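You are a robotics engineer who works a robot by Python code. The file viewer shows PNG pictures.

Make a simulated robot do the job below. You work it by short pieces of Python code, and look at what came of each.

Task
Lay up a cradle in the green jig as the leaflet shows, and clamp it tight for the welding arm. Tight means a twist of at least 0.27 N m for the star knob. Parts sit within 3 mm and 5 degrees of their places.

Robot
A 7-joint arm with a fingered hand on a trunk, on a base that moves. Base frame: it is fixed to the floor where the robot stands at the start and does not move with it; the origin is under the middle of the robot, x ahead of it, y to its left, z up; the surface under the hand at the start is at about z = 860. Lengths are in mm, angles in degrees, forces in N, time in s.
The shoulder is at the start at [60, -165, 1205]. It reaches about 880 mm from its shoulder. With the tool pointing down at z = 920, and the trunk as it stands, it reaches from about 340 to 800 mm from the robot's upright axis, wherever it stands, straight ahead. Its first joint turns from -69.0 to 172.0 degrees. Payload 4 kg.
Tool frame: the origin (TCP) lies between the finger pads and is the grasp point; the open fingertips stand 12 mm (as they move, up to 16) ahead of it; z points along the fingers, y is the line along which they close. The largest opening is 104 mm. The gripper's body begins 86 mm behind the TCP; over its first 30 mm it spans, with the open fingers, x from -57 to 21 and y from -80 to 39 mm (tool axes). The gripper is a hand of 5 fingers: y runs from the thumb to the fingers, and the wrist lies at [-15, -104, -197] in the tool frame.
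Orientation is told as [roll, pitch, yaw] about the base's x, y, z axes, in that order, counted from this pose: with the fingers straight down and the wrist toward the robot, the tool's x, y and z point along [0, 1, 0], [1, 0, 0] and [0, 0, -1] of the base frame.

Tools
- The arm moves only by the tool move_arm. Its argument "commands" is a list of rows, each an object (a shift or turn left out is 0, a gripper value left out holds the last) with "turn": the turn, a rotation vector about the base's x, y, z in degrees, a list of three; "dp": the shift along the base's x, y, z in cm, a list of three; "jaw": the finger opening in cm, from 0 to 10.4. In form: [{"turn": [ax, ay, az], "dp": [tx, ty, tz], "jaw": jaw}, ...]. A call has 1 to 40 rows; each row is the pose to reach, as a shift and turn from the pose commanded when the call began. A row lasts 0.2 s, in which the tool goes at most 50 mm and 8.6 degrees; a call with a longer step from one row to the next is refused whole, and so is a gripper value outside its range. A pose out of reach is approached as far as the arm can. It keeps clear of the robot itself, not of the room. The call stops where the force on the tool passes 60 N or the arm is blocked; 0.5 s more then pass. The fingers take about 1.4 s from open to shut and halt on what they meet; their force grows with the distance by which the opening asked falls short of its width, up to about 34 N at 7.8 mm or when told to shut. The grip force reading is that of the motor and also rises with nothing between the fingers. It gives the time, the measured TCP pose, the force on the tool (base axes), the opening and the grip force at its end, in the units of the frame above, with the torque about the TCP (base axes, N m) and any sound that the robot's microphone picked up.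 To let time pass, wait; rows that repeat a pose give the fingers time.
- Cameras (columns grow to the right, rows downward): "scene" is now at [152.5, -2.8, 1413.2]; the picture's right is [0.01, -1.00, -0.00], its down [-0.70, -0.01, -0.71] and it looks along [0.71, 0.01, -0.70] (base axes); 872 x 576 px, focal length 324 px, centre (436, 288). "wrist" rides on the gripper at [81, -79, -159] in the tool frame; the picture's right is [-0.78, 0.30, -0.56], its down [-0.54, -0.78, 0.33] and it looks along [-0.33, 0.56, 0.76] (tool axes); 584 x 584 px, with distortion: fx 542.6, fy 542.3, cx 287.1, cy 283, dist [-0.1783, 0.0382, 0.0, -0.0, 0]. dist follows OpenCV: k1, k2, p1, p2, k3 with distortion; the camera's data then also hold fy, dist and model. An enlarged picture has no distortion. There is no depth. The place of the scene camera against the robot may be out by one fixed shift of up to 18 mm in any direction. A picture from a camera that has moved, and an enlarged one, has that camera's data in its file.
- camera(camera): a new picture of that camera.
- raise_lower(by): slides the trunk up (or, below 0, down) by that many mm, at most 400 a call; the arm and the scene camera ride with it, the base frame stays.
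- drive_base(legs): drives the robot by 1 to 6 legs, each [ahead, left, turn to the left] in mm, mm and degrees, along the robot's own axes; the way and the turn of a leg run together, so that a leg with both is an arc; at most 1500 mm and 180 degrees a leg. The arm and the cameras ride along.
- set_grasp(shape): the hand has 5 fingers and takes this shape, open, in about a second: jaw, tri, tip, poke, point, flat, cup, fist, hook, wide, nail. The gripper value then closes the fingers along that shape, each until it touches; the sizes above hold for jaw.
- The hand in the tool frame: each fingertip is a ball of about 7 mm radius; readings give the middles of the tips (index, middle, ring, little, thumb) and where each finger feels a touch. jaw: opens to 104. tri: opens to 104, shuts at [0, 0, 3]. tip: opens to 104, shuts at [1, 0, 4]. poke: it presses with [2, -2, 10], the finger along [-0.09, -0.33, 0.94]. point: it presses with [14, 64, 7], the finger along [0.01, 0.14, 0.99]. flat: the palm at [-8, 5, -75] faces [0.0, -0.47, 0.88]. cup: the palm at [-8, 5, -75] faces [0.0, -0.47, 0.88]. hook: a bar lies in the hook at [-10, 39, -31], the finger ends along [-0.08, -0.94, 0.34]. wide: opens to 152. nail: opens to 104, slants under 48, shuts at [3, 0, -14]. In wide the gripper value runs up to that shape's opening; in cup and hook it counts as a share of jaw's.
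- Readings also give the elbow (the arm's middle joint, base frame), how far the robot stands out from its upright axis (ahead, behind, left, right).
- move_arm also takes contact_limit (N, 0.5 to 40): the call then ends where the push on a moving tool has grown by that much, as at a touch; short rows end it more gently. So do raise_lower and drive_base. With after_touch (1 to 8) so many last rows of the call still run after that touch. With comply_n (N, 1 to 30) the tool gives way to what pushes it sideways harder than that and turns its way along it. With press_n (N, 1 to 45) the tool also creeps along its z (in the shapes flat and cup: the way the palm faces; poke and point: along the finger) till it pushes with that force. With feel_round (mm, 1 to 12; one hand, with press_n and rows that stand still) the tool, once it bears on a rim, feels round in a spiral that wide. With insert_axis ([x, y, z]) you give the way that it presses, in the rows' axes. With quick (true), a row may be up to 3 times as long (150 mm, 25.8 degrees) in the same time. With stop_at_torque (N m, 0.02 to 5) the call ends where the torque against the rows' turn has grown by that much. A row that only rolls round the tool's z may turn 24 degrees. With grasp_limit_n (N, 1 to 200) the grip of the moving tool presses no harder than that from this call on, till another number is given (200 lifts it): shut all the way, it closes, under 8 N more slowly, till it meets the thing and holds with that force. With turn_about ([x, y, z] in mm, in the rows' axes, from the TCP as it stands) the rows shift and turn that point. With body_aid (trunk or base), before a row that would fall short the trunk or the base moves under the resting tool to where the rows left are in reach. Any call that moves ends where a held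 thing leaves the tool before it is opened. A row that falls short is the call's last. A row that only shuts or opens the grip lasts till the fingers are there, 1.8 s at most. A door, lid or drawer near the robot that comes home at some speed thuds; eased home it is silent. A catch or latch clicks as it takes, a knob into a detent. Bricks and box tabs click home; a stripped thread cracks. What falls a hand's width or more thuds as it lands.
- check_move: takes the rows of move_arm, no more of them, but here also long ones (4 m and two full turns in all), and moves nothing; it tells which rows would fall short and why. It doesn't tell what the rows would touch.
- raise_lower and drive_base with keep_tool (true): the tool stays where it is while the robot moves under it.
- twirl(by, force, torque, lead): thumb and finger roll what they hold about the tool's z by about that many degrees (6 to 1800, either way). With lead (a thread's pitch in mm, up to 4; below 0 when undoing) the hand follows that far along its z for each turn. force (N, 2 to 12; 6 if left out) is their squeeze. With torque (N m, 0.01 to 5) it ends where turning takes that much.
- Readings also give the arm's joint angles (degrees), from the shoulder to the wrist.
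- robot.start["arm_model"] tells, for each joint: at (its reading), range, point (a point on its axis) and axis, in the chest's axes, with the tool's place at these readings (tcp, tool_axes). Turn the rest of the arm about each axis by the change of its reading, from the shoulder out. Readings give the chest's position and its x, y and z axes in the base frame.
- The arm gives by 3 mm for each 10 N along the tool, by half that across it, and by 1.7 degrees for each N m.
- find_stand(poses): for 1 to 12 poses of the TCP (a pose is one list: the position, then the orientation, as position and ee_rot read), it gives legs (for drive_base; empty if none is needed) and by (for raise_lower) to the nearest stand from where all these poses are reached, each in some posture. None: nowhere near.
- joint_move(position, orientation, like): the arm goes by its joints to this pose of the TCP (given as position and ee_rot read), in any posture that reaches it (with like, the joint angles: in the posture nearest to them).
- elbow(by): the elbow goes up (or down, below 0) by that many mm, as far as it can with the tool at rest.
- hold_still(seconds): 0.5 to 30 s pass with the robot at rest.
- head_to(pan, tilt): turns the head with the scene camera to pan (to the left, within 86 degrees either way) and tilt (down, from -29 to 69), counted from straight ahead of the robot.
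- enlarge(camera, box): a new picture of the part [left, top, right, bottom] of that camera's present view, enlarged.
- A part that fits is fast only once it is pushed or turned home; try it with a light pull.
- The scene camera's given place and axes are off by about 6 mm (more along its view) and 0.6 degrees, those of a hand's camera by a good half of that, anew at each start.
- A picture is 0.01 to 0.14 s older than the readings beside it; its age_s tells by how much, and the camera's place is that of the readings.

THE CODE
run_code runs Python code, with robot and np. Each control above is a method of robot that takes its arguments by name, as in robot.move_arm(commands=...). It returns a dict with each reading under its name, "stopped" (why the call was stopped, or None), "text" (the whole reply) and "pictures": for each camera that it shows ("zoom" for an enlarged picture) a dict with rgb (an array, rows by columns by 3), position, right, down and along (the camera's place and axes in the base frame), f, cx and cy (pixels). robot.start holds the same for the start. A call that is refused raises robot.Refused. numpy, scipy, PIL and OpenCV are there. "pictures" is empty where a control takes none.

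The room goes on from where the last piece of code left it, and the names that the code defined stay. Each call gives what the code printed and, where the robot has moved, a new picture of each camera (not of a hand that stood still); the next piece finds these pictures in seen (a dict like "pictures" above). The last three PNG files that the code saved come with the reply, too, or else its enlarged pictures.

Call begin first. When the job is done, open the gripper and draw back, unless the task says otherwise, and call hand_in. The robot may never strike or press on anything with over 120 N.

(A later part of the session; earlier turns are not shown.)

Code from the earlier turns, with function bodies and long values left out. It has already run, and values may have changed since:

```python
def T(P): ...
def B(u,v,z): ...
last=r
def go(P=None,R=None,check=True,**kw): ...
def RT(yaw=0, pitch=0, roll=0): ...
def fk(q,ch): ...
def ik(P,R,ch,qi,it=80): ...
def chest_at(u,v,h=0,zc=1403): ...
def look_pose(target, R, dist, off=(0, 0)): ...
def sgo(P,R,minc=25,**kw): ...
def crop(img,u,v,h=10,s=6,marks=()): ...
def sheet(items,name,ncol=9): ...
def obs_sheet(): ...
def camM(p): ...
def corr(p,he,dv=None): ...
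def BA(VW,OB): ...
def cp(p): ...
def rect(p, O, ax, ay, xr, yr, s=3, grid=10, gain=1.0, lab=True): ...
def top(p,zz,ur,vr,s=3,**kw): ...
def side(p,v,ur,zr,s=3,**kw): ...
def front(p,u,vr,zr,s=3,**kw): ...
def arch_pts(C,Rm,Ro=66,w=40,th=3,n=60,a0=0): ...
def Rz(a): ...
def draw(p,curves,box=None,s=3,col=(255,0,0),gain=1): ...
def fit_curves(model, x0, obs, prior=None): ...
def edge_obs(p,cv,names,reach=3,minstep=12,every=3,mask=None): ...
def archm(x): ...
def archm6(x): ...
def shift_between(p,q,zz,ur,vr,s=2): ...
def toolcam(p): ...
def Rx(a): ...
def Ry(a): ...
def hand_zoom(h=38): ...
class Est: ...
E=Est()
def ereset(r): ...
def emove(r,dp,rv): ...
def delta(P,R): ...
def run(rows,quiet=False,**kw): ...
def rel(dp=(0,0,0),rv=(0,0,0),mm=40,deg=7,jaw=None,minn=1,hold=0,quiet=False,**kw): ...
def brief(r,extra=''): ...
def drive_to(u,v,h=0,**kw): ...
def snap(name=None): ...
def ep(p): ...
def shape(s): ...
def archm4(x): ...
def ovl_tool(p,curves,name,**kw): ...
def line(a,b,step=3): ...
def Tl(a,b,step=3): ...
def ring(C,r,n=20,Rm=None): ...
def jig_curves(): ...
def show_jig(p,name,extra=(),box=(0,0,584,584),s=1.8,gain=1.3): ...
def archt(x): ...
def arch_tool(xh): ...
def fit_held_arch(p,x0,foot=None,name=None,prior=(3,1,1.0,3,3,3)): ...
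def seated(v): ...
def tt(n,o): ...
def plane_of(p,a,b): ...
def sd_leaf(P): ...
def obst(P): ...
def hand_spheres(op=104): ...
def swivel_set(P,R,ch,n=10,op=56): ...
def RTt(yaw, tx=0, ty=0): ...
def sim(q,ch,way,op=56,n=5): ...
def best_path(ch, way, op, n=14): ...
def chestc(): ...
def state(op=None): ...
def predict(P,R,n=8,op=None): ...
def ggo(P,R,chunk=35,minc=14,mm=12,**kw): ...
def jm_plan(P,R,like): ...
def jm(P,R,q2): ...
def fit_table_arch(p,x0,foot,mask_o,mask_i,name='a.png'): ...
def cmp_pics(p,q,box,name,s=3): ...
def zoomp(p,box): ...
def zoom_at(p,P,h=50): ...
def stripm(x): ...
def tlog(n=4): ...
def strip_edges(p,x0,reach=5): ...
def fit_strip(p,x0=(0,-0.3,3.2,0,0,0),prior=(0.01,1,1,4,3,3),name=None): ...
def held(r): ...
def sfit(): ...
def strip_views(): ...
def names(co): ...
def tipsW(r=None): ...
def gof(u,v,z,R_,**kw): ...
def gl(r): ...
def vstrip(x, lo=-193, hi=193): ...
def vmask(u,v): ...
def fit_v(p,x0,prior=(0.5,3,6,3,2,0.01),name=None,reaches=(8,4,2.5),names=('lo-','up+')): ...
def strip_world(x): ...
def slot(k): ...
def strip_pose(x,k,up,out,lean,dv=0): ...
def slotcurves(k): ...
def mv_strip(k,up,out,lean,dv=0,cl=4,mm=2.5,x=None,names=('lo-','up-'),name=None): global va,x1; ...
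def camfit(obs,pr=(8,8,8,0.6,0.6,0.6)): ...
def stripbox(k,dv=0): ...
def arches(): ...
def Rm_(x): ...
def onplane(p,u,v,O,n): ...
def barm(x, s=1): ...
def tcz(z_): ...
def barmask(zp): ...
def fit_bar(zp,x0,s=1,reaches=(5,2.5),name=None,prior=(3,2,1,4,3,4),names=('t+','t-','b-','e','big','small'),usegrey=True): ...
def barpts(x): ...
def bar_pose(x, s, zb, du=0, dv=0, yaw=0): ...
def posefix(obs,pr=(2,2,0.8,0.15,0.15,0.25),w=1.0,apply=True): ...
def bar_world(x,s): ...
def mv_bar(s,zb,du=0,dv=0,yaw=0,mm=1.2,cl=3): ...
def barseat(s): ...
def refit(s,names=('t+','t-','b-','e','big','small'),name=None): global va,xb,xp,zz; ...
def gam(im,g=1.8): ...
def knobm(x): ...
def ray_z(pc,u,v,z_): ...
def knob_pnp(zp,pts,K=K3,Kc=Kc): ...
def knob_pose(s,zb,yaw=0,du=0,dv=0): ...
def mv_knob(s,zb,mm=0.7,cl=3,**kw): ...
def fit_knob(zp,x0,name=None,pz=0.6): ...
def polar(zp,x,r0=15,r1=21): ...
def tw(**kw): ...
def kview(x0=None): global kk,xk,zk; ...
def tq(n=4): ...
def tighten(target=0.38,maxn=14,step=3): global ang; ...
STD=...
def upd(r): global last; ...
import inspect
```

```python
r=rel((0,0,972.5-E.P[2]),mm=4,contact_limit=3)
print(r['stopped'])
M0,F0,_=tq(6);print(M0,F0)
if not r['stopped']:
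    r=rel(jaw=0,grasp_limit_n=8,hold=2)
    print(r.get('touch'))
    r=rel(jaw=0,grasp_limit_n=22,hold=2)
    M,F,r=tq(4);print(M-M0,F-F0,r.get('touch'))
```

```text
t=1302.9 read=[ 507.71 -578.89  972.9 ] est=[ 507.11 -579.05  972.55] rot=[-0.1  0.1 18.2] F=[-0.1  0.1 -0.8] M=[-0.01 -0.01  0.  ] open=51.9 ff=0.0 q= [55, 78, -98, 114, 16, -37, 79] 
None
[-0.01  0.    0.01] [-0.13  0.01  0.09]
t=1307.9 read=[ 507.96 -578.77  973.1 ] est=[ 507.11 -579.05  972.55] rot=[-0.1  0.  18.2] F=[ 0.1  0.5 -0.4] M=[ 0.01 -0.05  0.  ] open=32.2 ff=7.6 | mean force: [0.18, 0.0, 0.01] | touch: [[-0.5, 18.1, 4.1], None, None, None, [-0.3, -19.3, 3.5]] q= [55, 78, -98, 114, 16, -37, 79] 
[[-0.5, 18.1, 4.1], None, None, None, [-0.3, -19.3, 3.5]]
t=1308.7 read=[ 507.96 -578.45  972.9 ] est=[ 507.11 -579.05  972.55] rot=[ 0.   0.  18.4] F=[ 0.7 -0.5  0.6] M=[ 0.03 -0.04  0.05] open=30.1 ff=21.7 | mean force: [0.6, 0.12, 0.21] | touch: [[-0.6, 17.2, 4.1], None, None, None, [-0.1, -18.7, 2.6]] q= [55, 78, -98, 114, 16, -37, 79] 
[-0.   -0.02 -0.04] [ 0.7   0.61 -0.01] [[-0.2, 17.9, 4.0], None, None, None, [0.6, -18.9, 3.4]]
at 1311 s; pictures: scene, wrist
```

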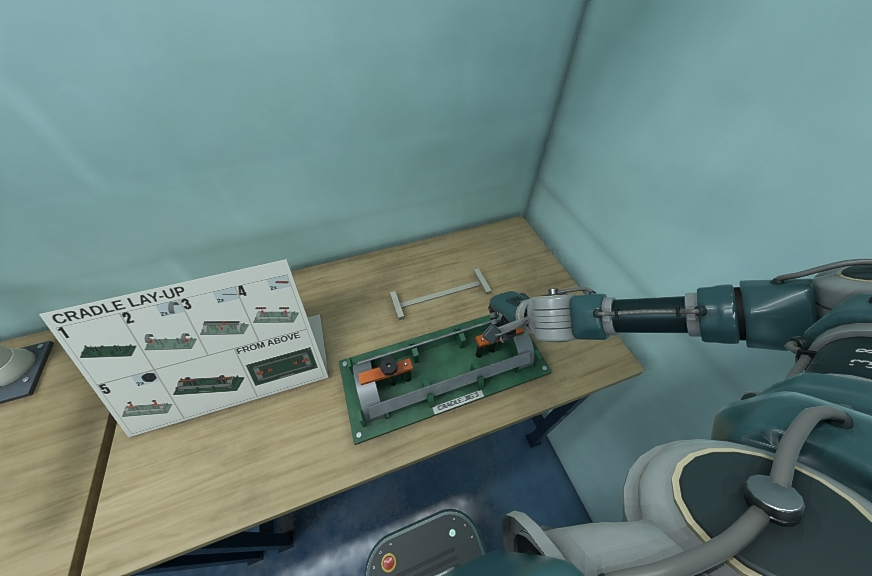

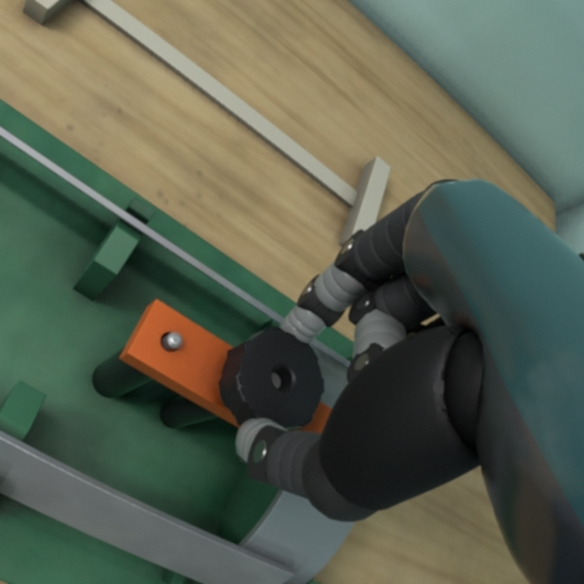

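```python
ang=0
tighten(0.37,9,step=2)
```

```text
2 Mz [ 0.03 -0.04  0.04] F [2.  1.4 0. ] None None ([0.3, 18.1, 4.7], [-0.8, -18.3, 2.8]) 21.8
4 Mz [ 0.03 -0.02  0.09] F [-0.5  0.7  0.1] None None ([-0.4, 18.6, 4.0], [-1.0, -19.6, 3.4]) 22.6
6 Mz [0.02 0.01 0.2 ] F [0.9 0.7 0.1] None None ([0.9, 17.9, 4.1], [-0.1, -19.3, 2.6]) 22.1
8 Mz [-0.02 -0.03  0.29] F [ 2.3 -0.5  1.4] None None ([0.2, 18.1, 4.3], [-0.5, -18.5, 3.2]) 22.3
10 Mz [-0.01  0.01  0.39] F [-0.2 -1.2 -0.1] None None ([0.4, 17.9, 4.6], [-0.3, -19.0, 2.7]) 22.3
at 1322 s; pictures: scene, wrist
```

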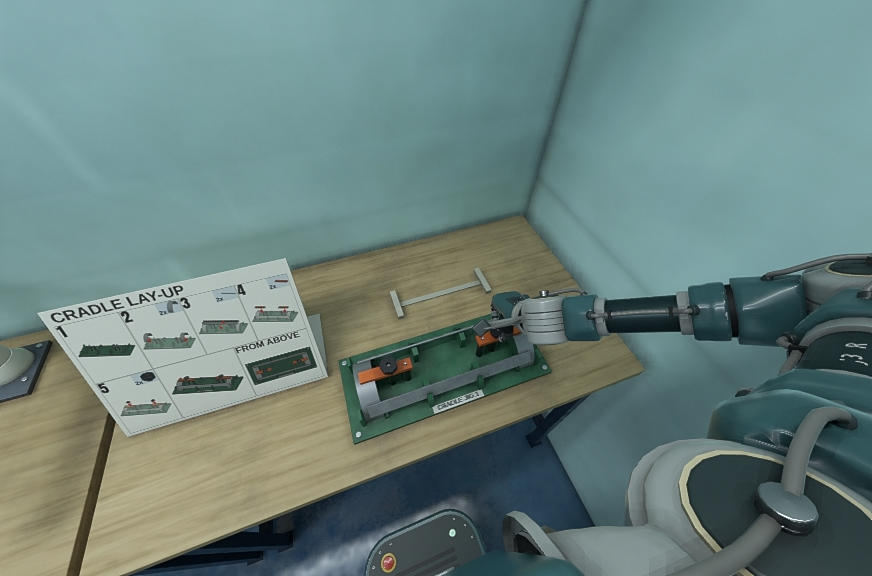

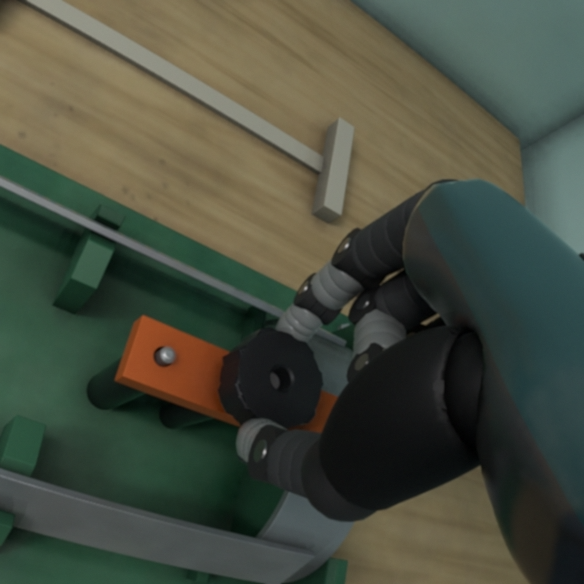

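```python
M,F,r=tq(6);print(M-M0,F)
r=rel(jaw=54,hold=2)
print(r.get('touch'),r['stopped'])
r=rel((0,0,45),mm=10)
print(state())
```

```text
[0.01 0.01 0.32] [-0.37 -1.45 -0.02]
t=1326.8 read=[ 508.4  -579.02  972.3 ] est=[ 507.88 -578.97  972.52] rot=[0.2 0.  8.2] F=[-0.6 -0.4  0.2] M=[ 0.   -0.01  0.  ] open=54.0 ff=0.1 | mean force: [-0.29, 0.09, -0.19] q= [58, 76, -102, 116, 15, -46, 90] 
None None
t=1328.1 read=[ 508.5 -578.1 1018.4] est=[ 507.94 -578.88 1017.61] rot=[0.2 0.  8.2] F=[-0.7  0.4 -0.4] M=[ 0.    0.02 -0.04] open=54.0 ff=0.0 q= [62, 81, -99, 122, 22, -49, 83] 
clear [(77.0, 'side', 'upper'), (167.0, 'table', 'th'), (375.0, 'leaf', 'cam'), (396.0, 'wall', 'f')] elbow [ 201.94 -765.84 1375.7 ] q [ 62.  81. -99. 122.  22. -49.  83.]
[(77.0, 'side', 'upper'), (167.0, 'table', 'th'), (375.0, 'leaf', 'cam'), (396.0, 'wall', 'f'), (410.0, 'stand', 'tip'), (846.0, 'scara', 'cam')]
at 1328 s; pictures: scene, wrist
```

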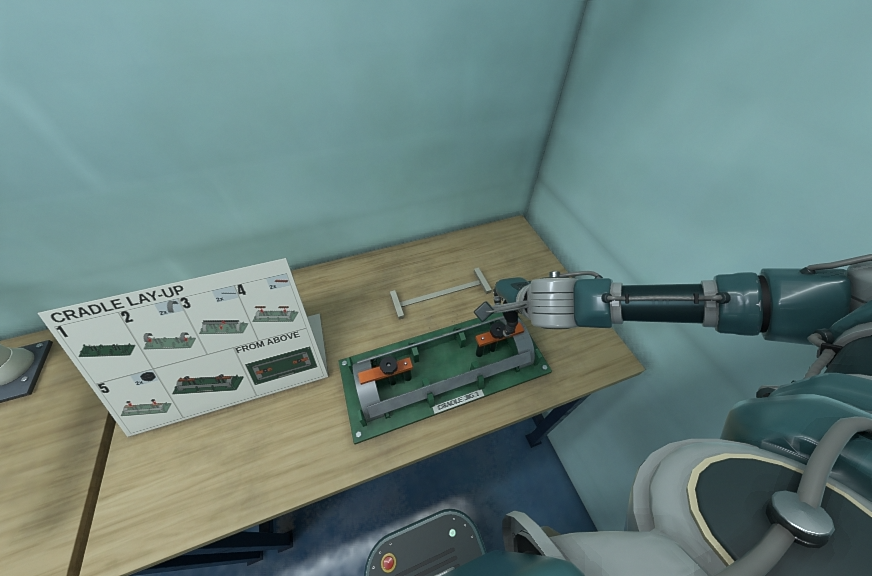

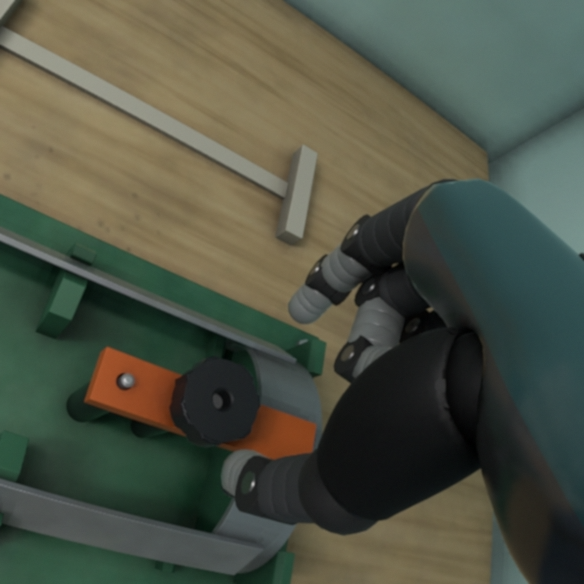

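```python
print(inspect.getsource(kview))
r=go(B(507.3,-578,985),RT(0),mm=10)
r=snap()
print(kview([-1,0,8.6]))
```

```text
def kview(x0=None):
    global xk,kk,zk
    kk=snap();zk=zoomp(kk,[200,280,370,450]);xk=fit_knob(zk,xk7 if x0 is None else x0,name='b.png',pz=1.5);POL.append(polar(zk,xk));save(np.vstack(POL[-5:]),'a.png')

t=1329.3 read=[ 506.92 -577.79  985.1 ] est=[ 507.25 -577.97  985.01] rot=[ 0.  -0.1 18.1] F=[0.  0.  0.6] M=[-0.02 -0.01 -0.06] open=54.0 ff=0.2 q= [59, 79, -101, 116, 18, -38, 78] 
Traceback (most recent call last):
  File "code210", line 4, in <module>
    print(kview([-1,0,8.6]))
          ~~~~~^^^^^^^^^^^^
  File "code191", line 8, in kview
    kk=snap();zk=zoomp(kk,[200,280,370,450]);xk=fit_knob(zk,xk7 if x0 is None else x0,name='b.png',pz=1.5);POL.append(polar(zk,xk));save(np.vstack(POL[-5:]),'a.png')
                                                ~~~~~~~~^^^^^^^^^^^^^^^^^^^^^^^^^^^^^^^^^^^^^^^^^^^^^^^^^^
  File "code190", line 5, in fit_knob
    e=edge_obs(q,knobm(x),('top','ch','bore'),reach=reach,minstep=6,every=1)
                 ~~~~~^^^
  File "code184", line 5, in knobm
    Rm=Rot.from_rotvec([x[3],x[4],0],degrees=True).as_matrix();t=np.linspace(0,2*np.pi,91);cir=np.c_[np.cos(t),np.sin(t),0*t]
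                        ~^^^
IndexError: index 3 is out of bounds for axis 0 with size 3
at 1330 s; pictures: scene, wrist, 1737_zoom.png
```

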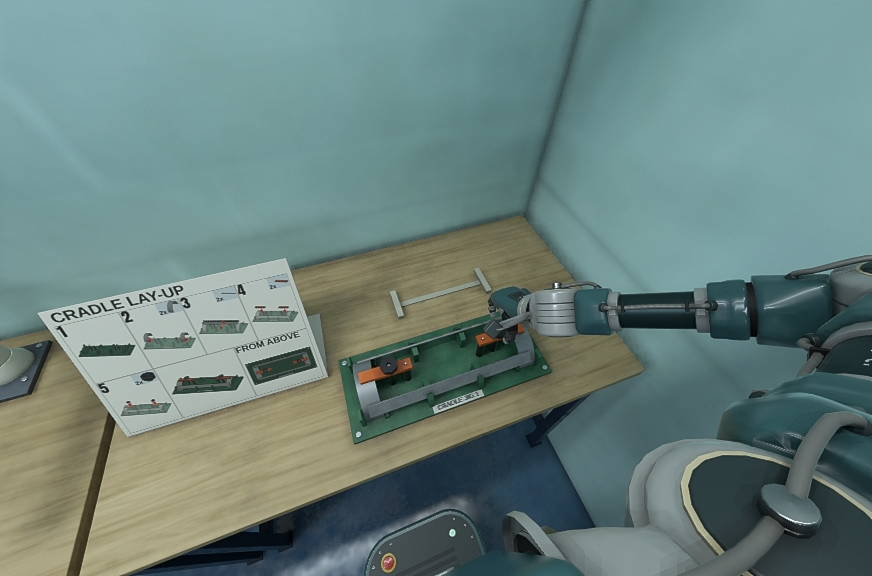

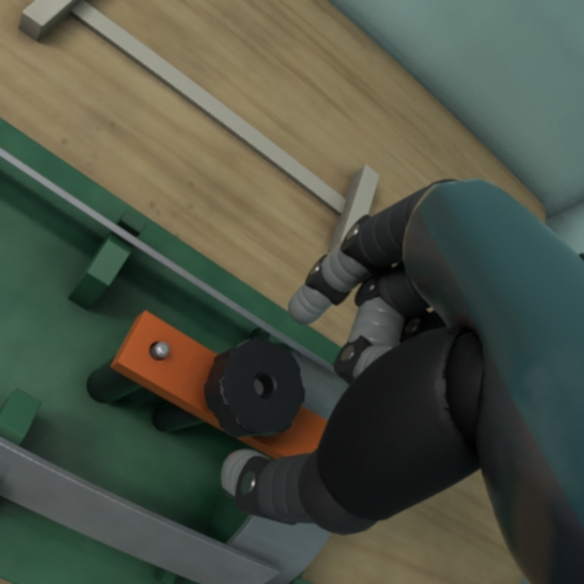

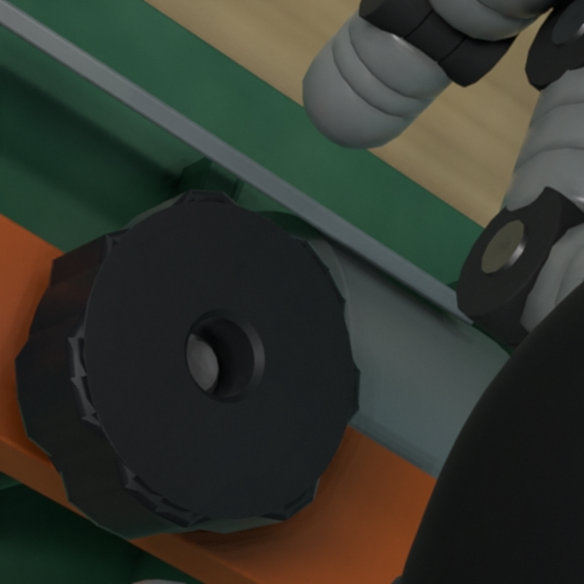

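```python
print(xk)
kview(xk)
print(xk)
```

```text
[-1.06  0.03  8.64 -0.19 -0.22]
fit [-0.45 -0.42  8.87 -0.58 -0.39] rms 0.51 83 world [ 506.83 -578.42  976.15]
[-0.45 -0.42  8.87 -0.58 -0.39]
at 1331 s; pictures: scene, wrist, b.png, a.png
```

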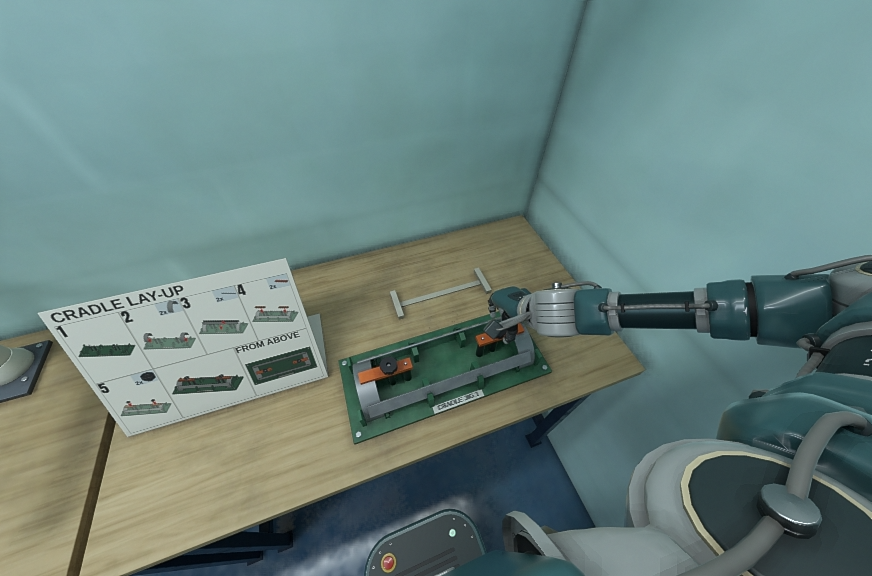

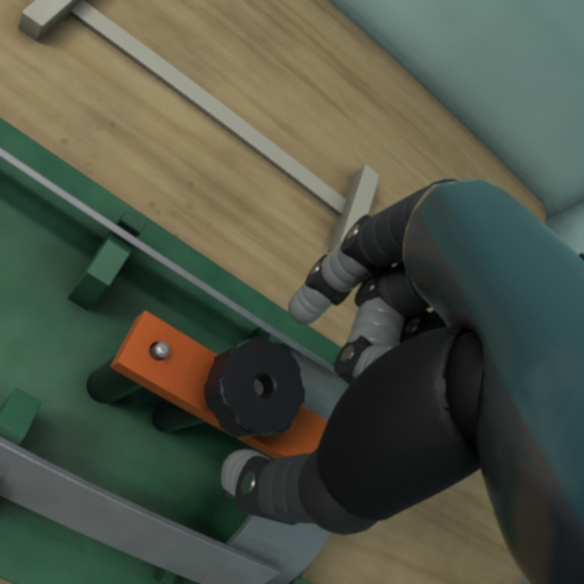

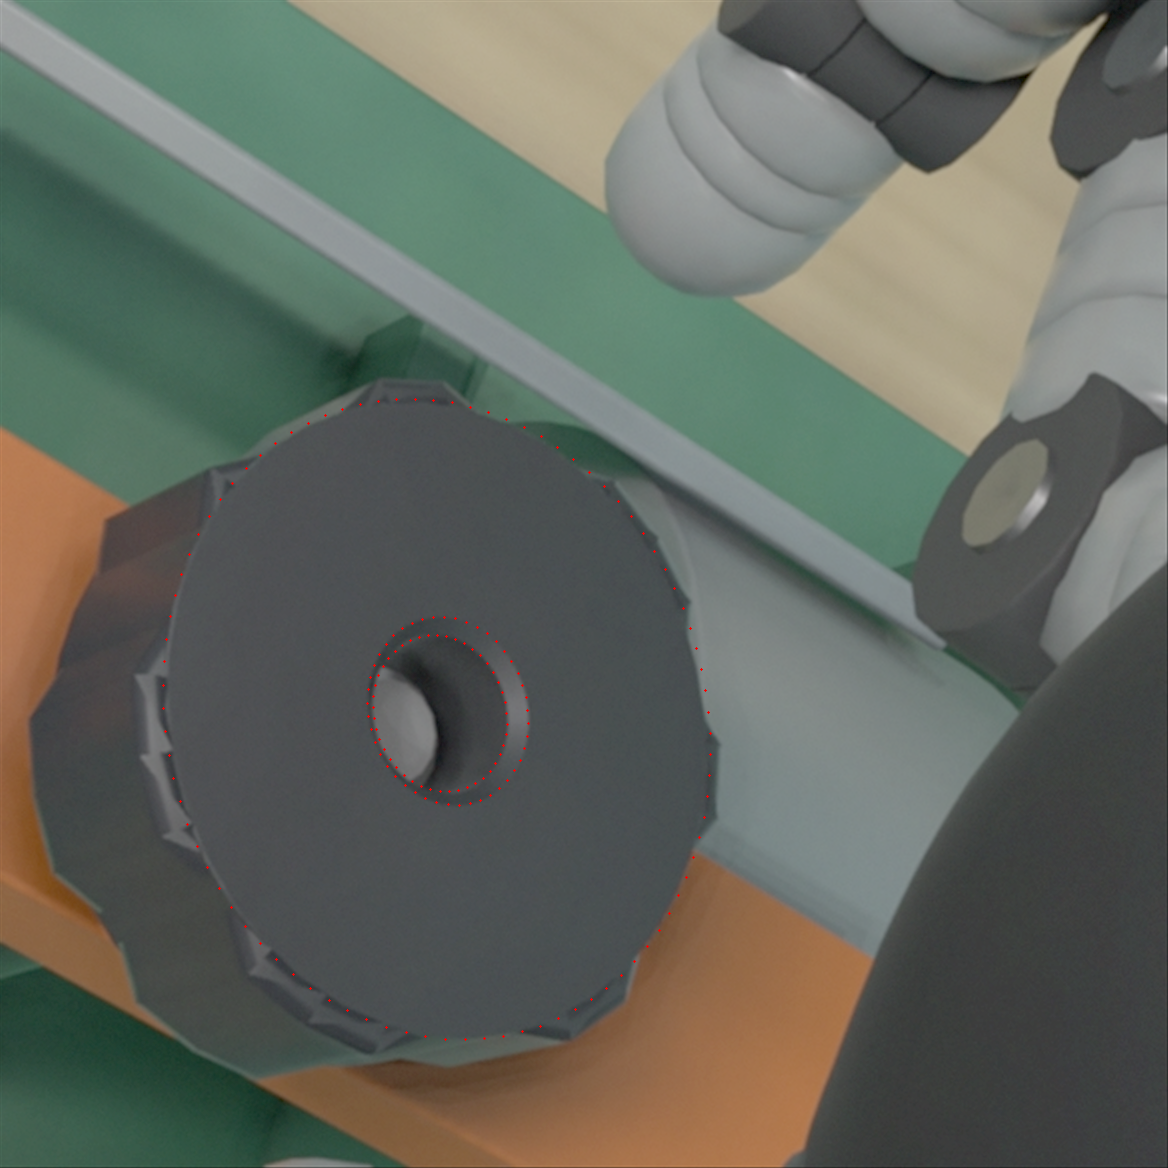

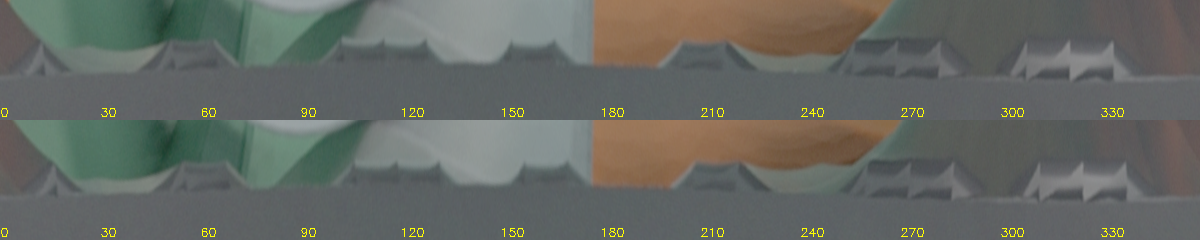

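```python
r=rel(E.R@np.array([-0.5,-0.5,0]),quiet=True)
r=rel((0,0,972.5-E.P[2]),mm=4,contact_limit=3)
print(r['stopped'])
M0,F0,_=tq(10);print(M0,F0)
if not r['stopped']:
    r=rel(jaw=0,grasp_limit_n=8,hold=2,quiet=True)
    r=rel(jaw=0,grasp_limit_n=24,hold=2)
    M,F,r=tq(4);print(M-M0,F-F0,r.get('touch'))
    ang=0
    for k_ in range(8):
        dp=np.r_[np.clip(F[:2]*0.12,-0.5,0.5),0]
        r=rel(dp,(0,0,-2),deg=1.5,quiet=True);ang+=2
        ms=[];fs=[]
        for i in range(8 if k_>=3 else 2):
            r2=upd(robot.hold_still(seconds=0.5));ms.append(r2['ft_torque'][2]-M0[2]);fs.append(r2['mean force'])
        F=np.mean(fs,0)
        print(ang,'Mz',np.round(ms,2),'mean',np.mean(ms).round(3),'F',F.round(1),r['stopped'],r.get('sound'))
        if np.mean(ms)>0.365 or r['stopped'] or r.get('sound'): break
```

```text
t=1332.4 read=[ 506.88 -577.88  972.  ] est=[ 506.77 -578.4   972.44] rot=[ 0.1 -0.1 18.1] F=[-0.2 -0.4  0. ] M=[0.02 0.   0.04] open=54.0 ff=0.0 q= [58, 78, -101, 115, 16, -37, 80] 
None
[ 0. -0.  0.] [ 0.07 -0.09  0.07]
t=1340.4 read=[ 507.45 -577.76  972.3 ] est=[ 506.77 -578.4   972.44] rot=[ 0.  -0.1 18.1] F=[ 2.  -1.5 -0.1] M=[-0.01 -0.04  0.  ] open=29.1 ff=23.4 | mean force: [2.14, -0.78, 0.02] | touch: [[0.7, 18.8, 4.7], None, None, None, [0.2, -17.7, 3.3]] q= [58, 78, -101, 115, 16, -38, 80] 
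[-0.01  0.    0.  ] [ 0.84  0.34 -0.21] [[0.6, 19.1, 4.7], None, None, None, [0.7, -18.3, 2.2]]
2 Mz [0.03 0.05] mean 0.038 F [-0.4 -0.2  0.1] None None
4 Mz [0.02 0.03] mean 0.023 F [-0.6  2.1  0.1] None None
6 Mz [0.01 0.06] mean 0.033 F [ 0.3 -3.2 -0.1] None None
8 Mz [0.08 0.22 0.35 0.38 0.35 0.37 0.35 0.33] mean 0.302 F [ 1.3 -1.2 -0. ] None None
10 Mz [0.35 0.35 0.31 0.33 0.34 0.28 0.31 0.26] mean 0.314 F [0.2 3.  0.1] None None
12 Mz [0.26 0.21 0.25 0.24 0.27 0.24 0.26 0.27] mean 0.248 F [1.9 2.3 0. ] None None
14 Mz [0.37 0.37 0.39 0.37 0.43 0.44 0.39 0.41] mean 0.394 F [0.3 1.5 0. ] None None
at 1367 s; pictures: scene, wrist
```

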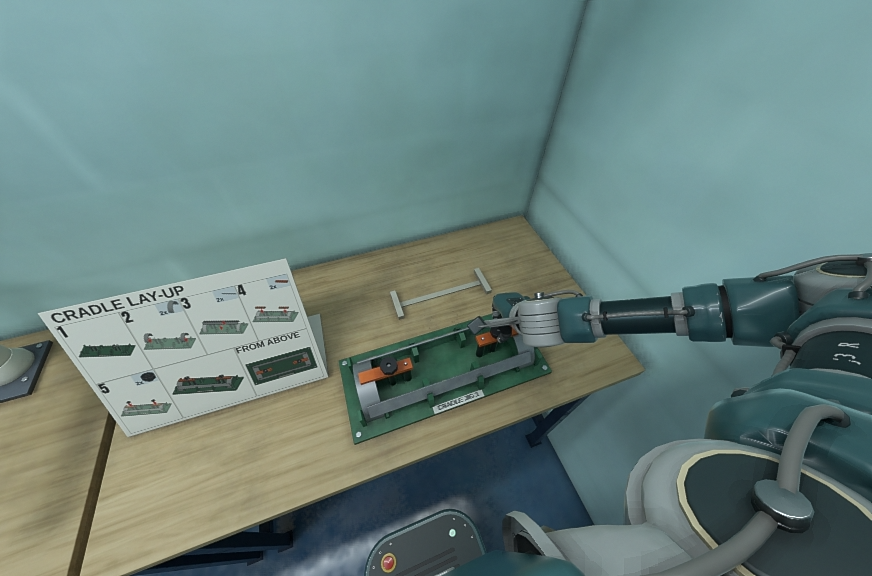

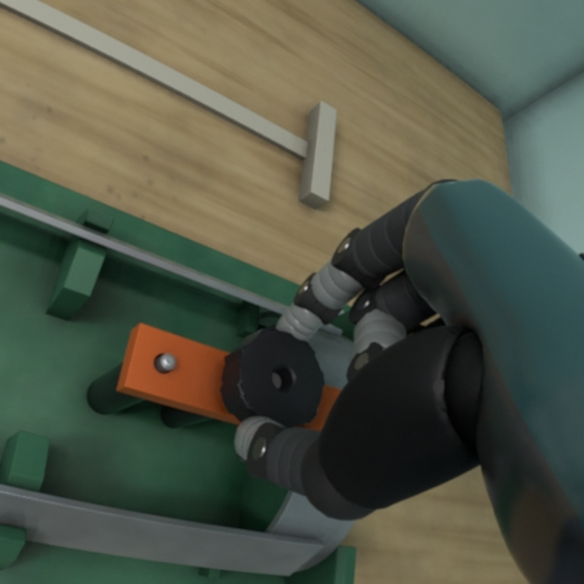

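```python
r=rel(jaw=54,hold=2)
print(r.get('touch'),r['stopped'])
r=rel((0,0,20),mm=10)
r=go(B(507.3,-578,985),RT(0),mm=10)
kview(xk)
print(state())
```

```text
t=1368.3 read=[ 506.76 -577.95  971.4 ] est=[ 507.43 -578.    972.39] rot=[0.  0.1 3.8] F=[ 0.5  0.  -0.8] M=[ 0.01 -0.02 -0.01] open=54.4 ff=0.0 | mean force: [0.21, -0.23, 0.05] q= [57, 76, -101, 116, 14, -50, 94] 
None None
t=1369.1 read=[ 507.61 -577.6   991.5 ] est=[ 507.44 -577.97  992.32] rot=[0.  0.1 3.8] F=[ 0.9 -0.2 -0.2] M=[-0.01  0.02  0.  ] open=54.4 ff=0.1 q= [59, 77, -100, 119, 17, -52, 91] 
t=1370.0 read=[ 507.01 -578.45  983.5 ] est=[ 507.27 -578.05  984.85] rot=[-0.1 -0.1 18. ] F=[-0.5  0.5 -0.4] M=[0.01 0.02 0.  ] open=54.4 ff=0.2 q= [59, 79, -101, 116, 18, -38, 78] 
fit [-0.06  0.19  9.13 -0.71 -0.48] rms 0.45 93 world [ 507.46 -578.11  975.71]
clear [(79.0, 'side', 'upper'), (135.0, 'table', 'th'), (382.0, 'leaf', 'cam'), (393.0, 'stand', 'tip')] elbow [ 204.75 -763.72 1365.5 ] q [  59.   79. -101.  116.   18.  -38.   78.]
[(79.0, 'side', 'upper'), (135.0, 'table', 'th'), (382.0, 'leaf', 'cam'), (393.0, 'stand', 'tip'), (397.0, 'wall', 'f'), (852.0, 'scara', 'cam')]
at 1370 s; pictures: scene, wrist, b.png, a.png
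```

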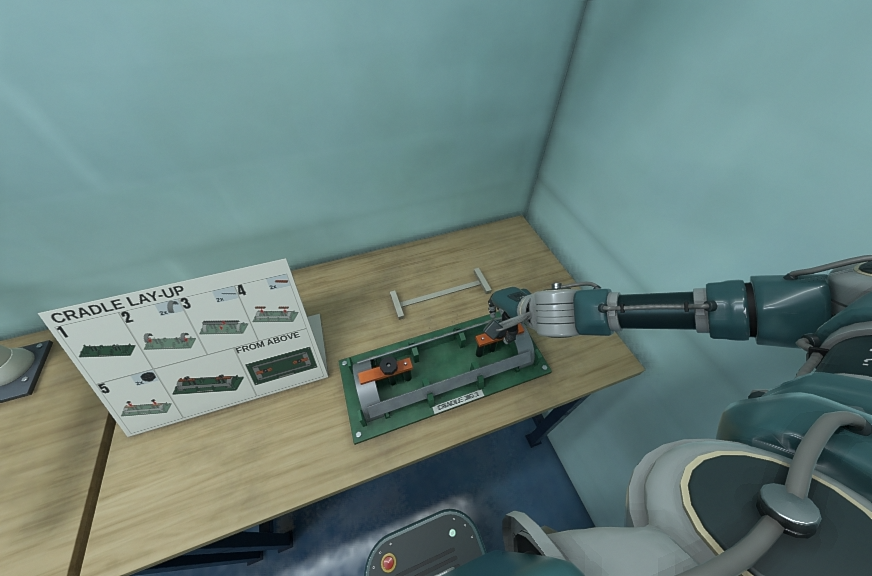

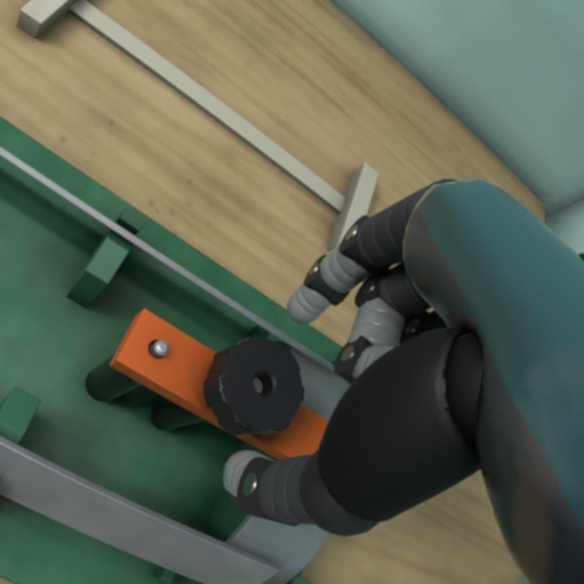

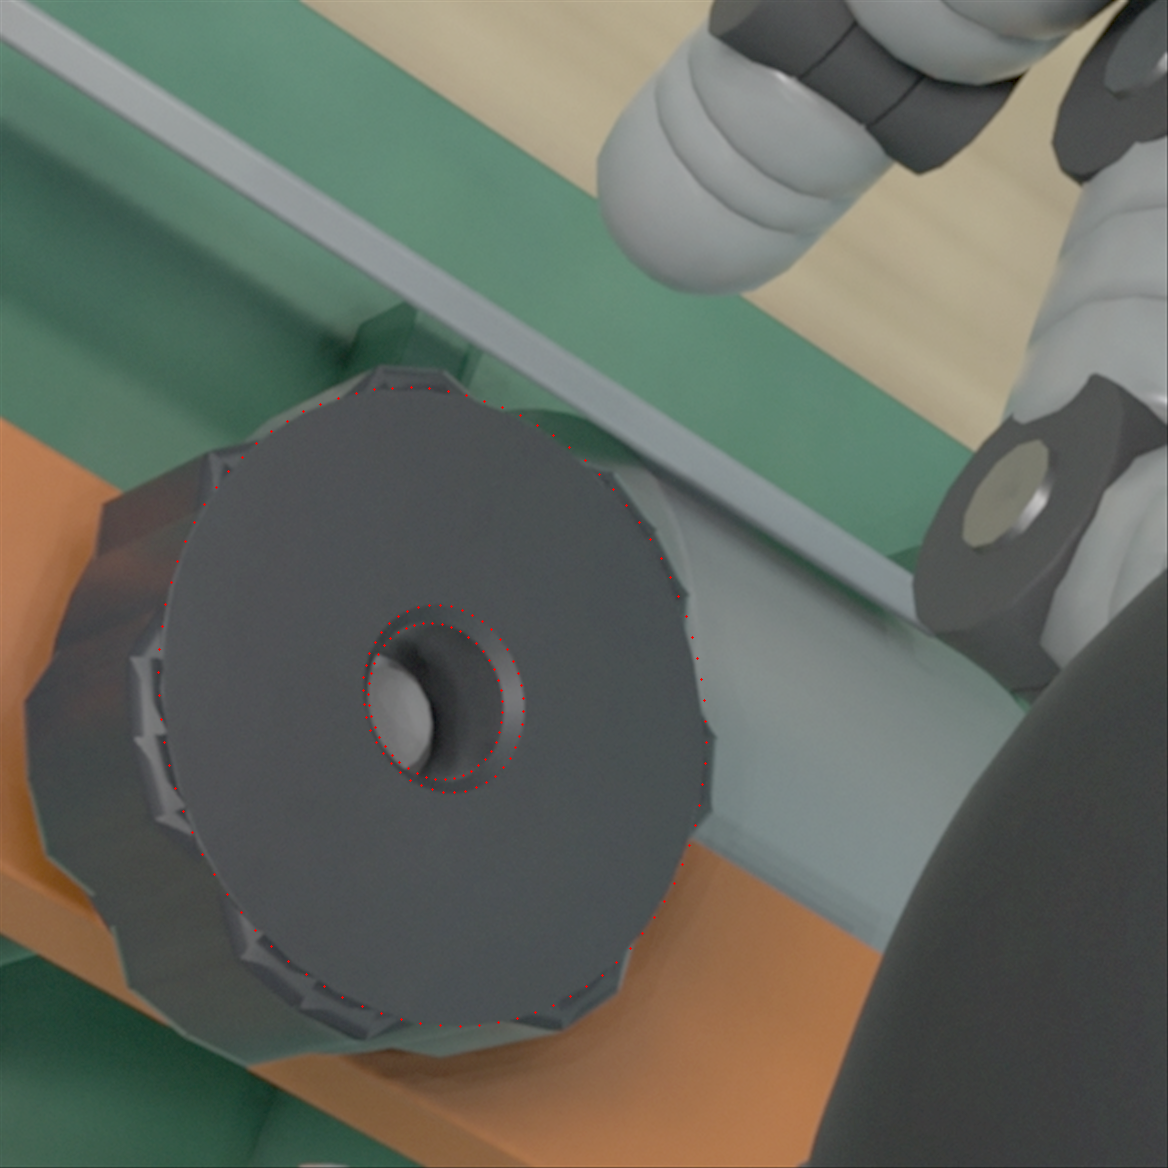

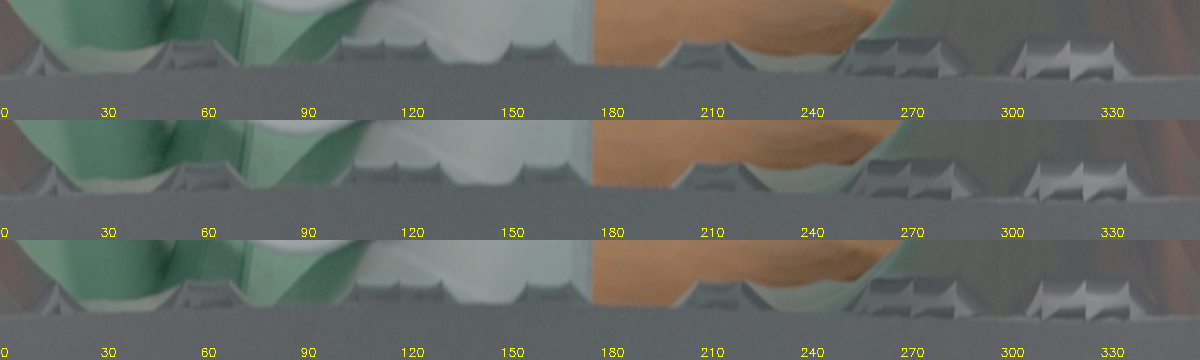

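```python
r=rel((0,0,50),mm=20)
r=ggo(B(500,-500,1090),RT(0))
print(state())
```

```text
t=1371.4 read=[ 508.06 -578.48 1036.7 ] est=[ 507.36 -578.1  1035.07] rot=[-0.1 -0.1 17.8] F=[-0.5 -0.1  0.8] M=[0.02 0.04 0.01] open=54.4 ff=0.1 q= [64, 84, -98, 122, 28, -42, 69] 
t=1374.5 read=[ 500.03 -498.62 1089.  ] est=[ 500.   -499.83 1089.88] rot=[ 0.   0.  18.3] F=[ 0.2  0.3 -0.4] M=[-0.03 -0.03  0.  ] open=54.4 ff=0.0 q= [71, 78, -97, 134, 32, -59, 74] 
   least clearance (75.0, 'side', 'upper') elbow [ 217.94 -761.76 1381.5 ]
clear [(80.0, 'side', 'upper'), (240.0, 'table', 'th'), (328.0, 'leaf', 'f'), (371.0, 'stand', 'tip')] elbow [ 217.94 -761.76 1381.5 ] q [ 71.  78. -97. 134.  32. -59.  74.]
[(80.0, 'side', 'upper'), (240.0, 'table', 'th'), (328.0, 'leaf', 'f'), (371.0, 'stand', 'tip'), (404.0, 'wall', 'f'), (797.0, 'scara', 'cam')]
at 1374 s; pictures: scene, wrist
```

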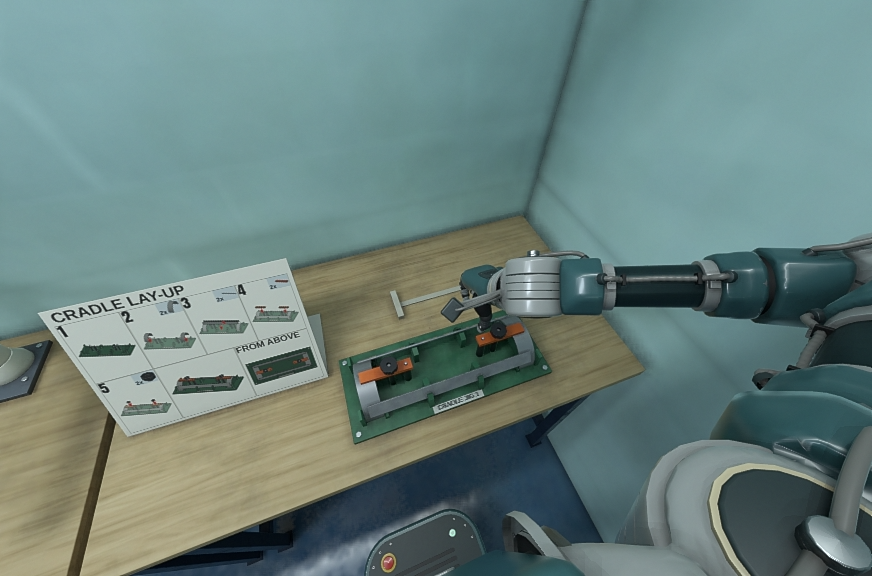

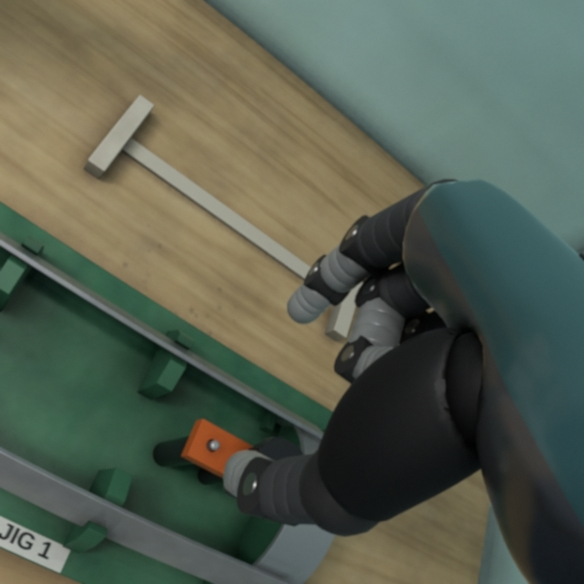

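```python
a=robot.enlarge(camera='scene',box=[335,300,560,450])['pictures']['zoom']['rgb']
b=robot.enlarge(camera='scene',box=[160,320,330,420])['pictures']['zoom']['rgb']
c=robot.enlarge(camera='scene',box=[35,255,335,440])['pictures']['zoom']['rgb']
from PIL import Image
for n,x in (('a.png',a),('b.png',b),('c.png',c)):
    im=Image.fromarray(x);im=im.resize((int(im.width*1.5),int(im.height*1.5)),Image.LANCZOS);im.save(n)
```

```text
at 1374 s; pictures: a.png, b.png, c.png
```

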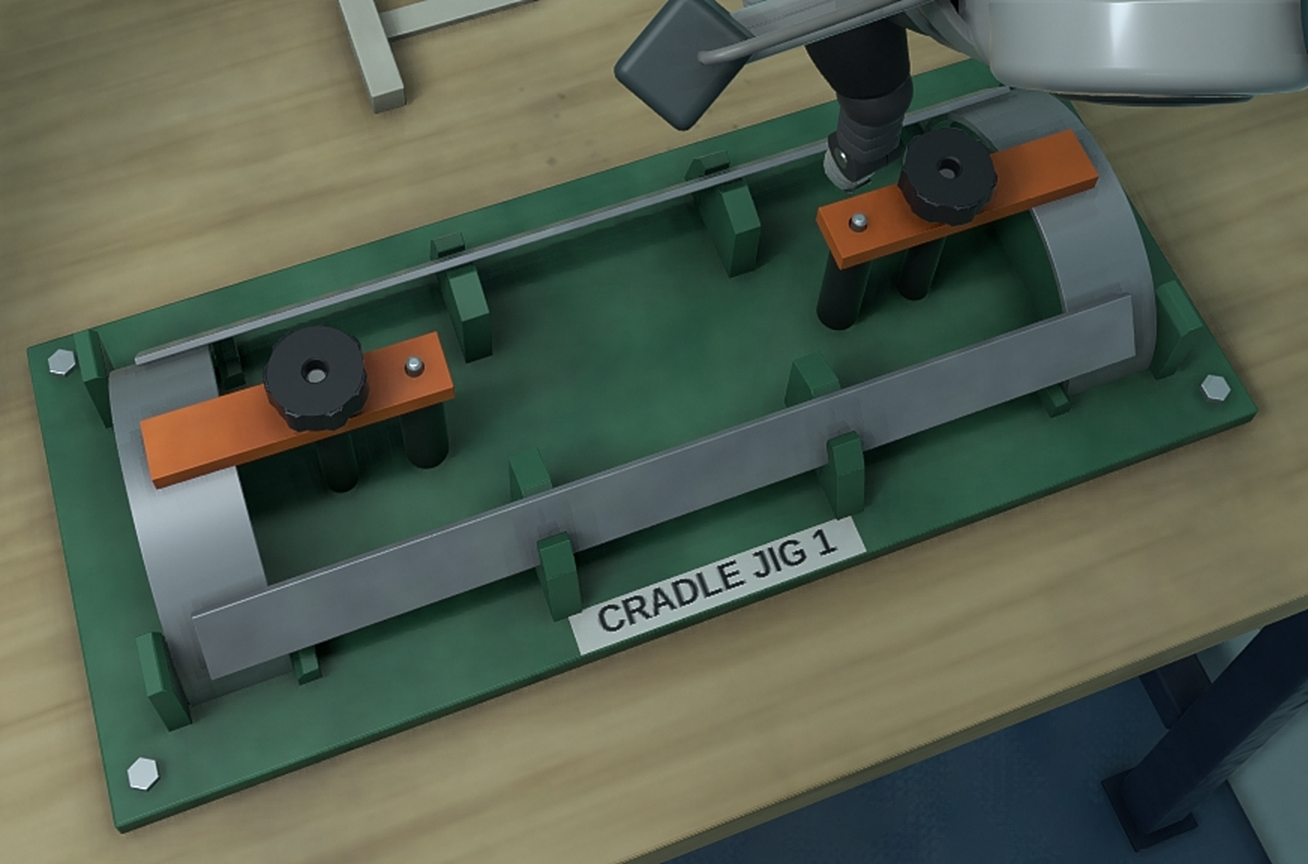

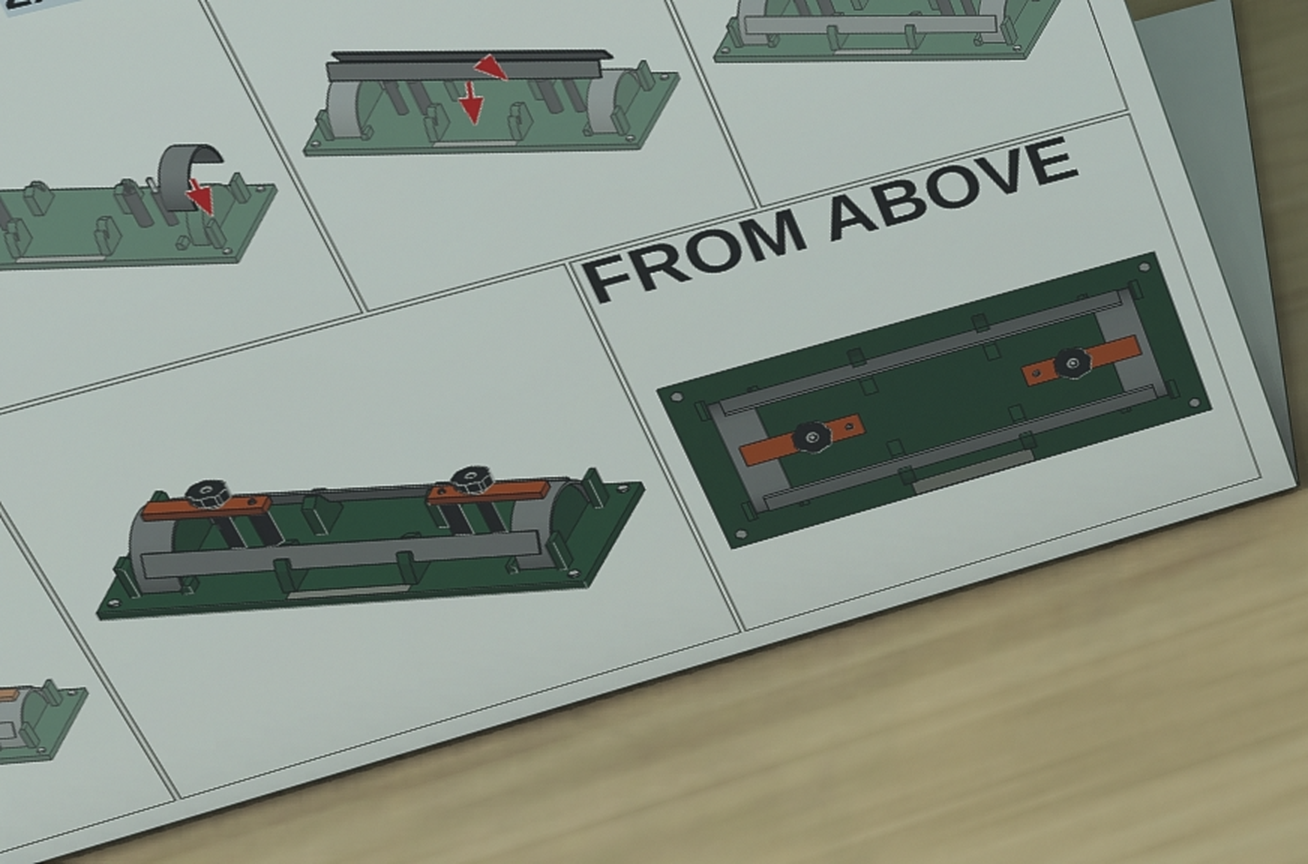

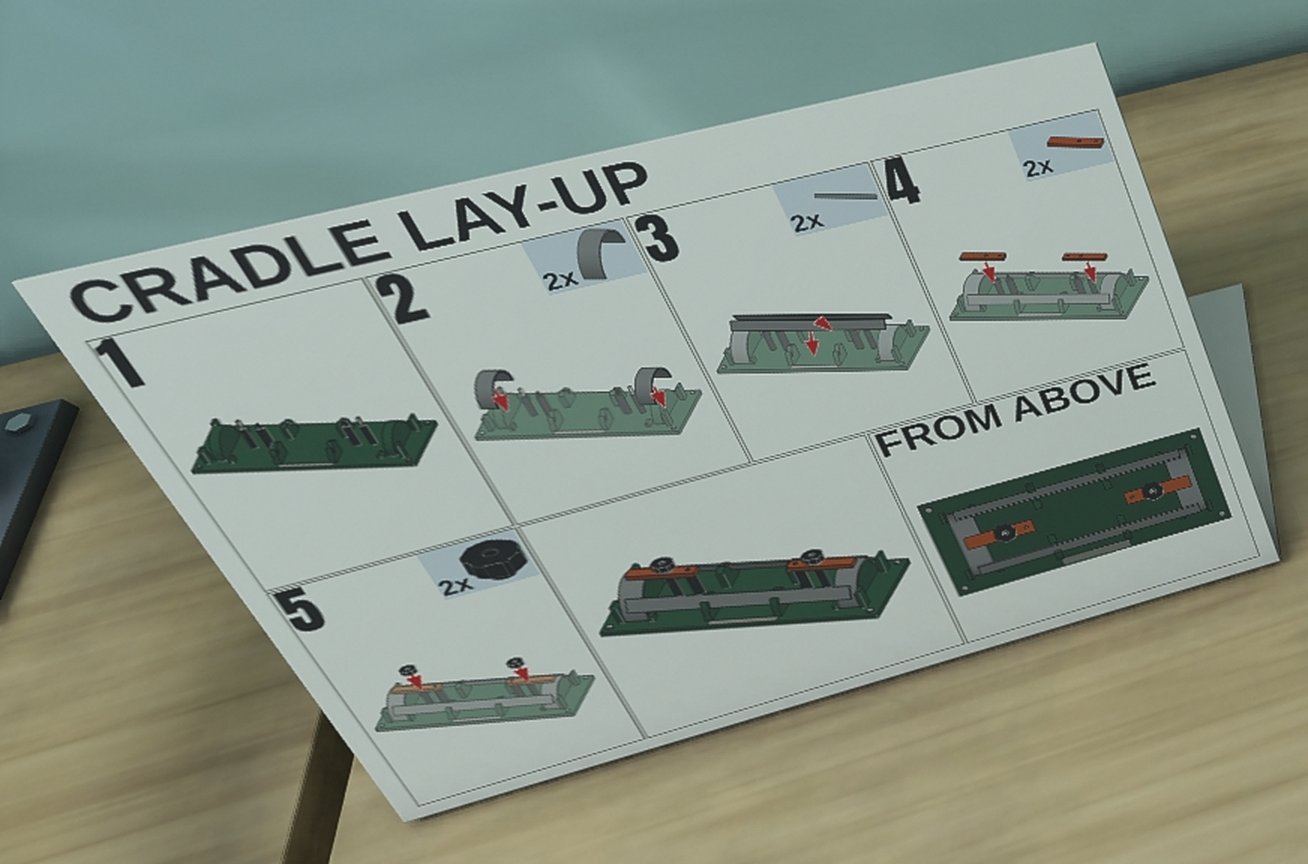

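```python
ex=[]
for k in (-1,1):
    try: ex+=stripbox(k)
    except Exception as e: print(k,e)
for s in (-1,1):
    try: ex+=barseat(s)
    except Exception as e: print(s,e)
r=ggo(B(480,-560,1090),RT(0))
p1=snap();print(type(p1),p1.keys() if hasattr(p1,'keys') else '')
show_jig(ep(p1),'a.png',extra=ex)
r=ggo(B(480,-390,1090),RT(0))
p2=snap()
show_jig(ep(p2),'b.png',extra=ex)
print(state())
```

```text
t=1376.5 read=[ 480.53 -560.74 1089.7 ] est=[ 480.07 -560.09 1089.96] rot=[ 0.   0.  18.3] F=[-0.4  0.  -0.2] M=[-0.01 -0.01 -0.01] open=54.4 ff=0.1 q= [70, 90, -97, 133, 35, -49, 65] 
   least clearance (69.0, 'side', 'upper') elbow [ 153.17 -773.83 1405.8 ]
<class 'dict'> dict_keys(['position', 'right', 'down', 'along', 'f', 'cx', 'cy', 'fy', 'dist', 'model', 'age_s', 'rgb', 'r', 'EP', 'ER'])
t=1382.1 read=[ 480.51 -389.47 1089.9 ] est=[ 480.06 -389.93 1089.99] rot=[ 0.   0.  18.3] F=[ 0.9  0.4 -0.2] M=[0.01 0.03 0.01] open=54.4 ff=0.0 q= [68, 58, -96, 139, 26, -80, 88] 
   least clearance (73.0, 'side', 'upper') elbow [ 316.58 -714.12 1338.4 ]
clear [(131.0, 'side', 'upper'), (240.0, 'table', 'th'), (247.0, 'leaf', 'f'), (296.0, 'stand', 'tip')] elbow [ 317.08 -710.39 1334.4 ] q [ 68.  59. -96. 139.  26. -80.  88.]
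[(131.0, 'side', 'upper'), (240.0, 'table', 'th'), (247.0, 'leaf', 'f'), (296.0, 'stand', 'tip'), (424.0, 'wall', 'f'), (692.0, 'scara', 'cam')]
at 1383 s; pictures: scene, wrist, a.png, b.png
```

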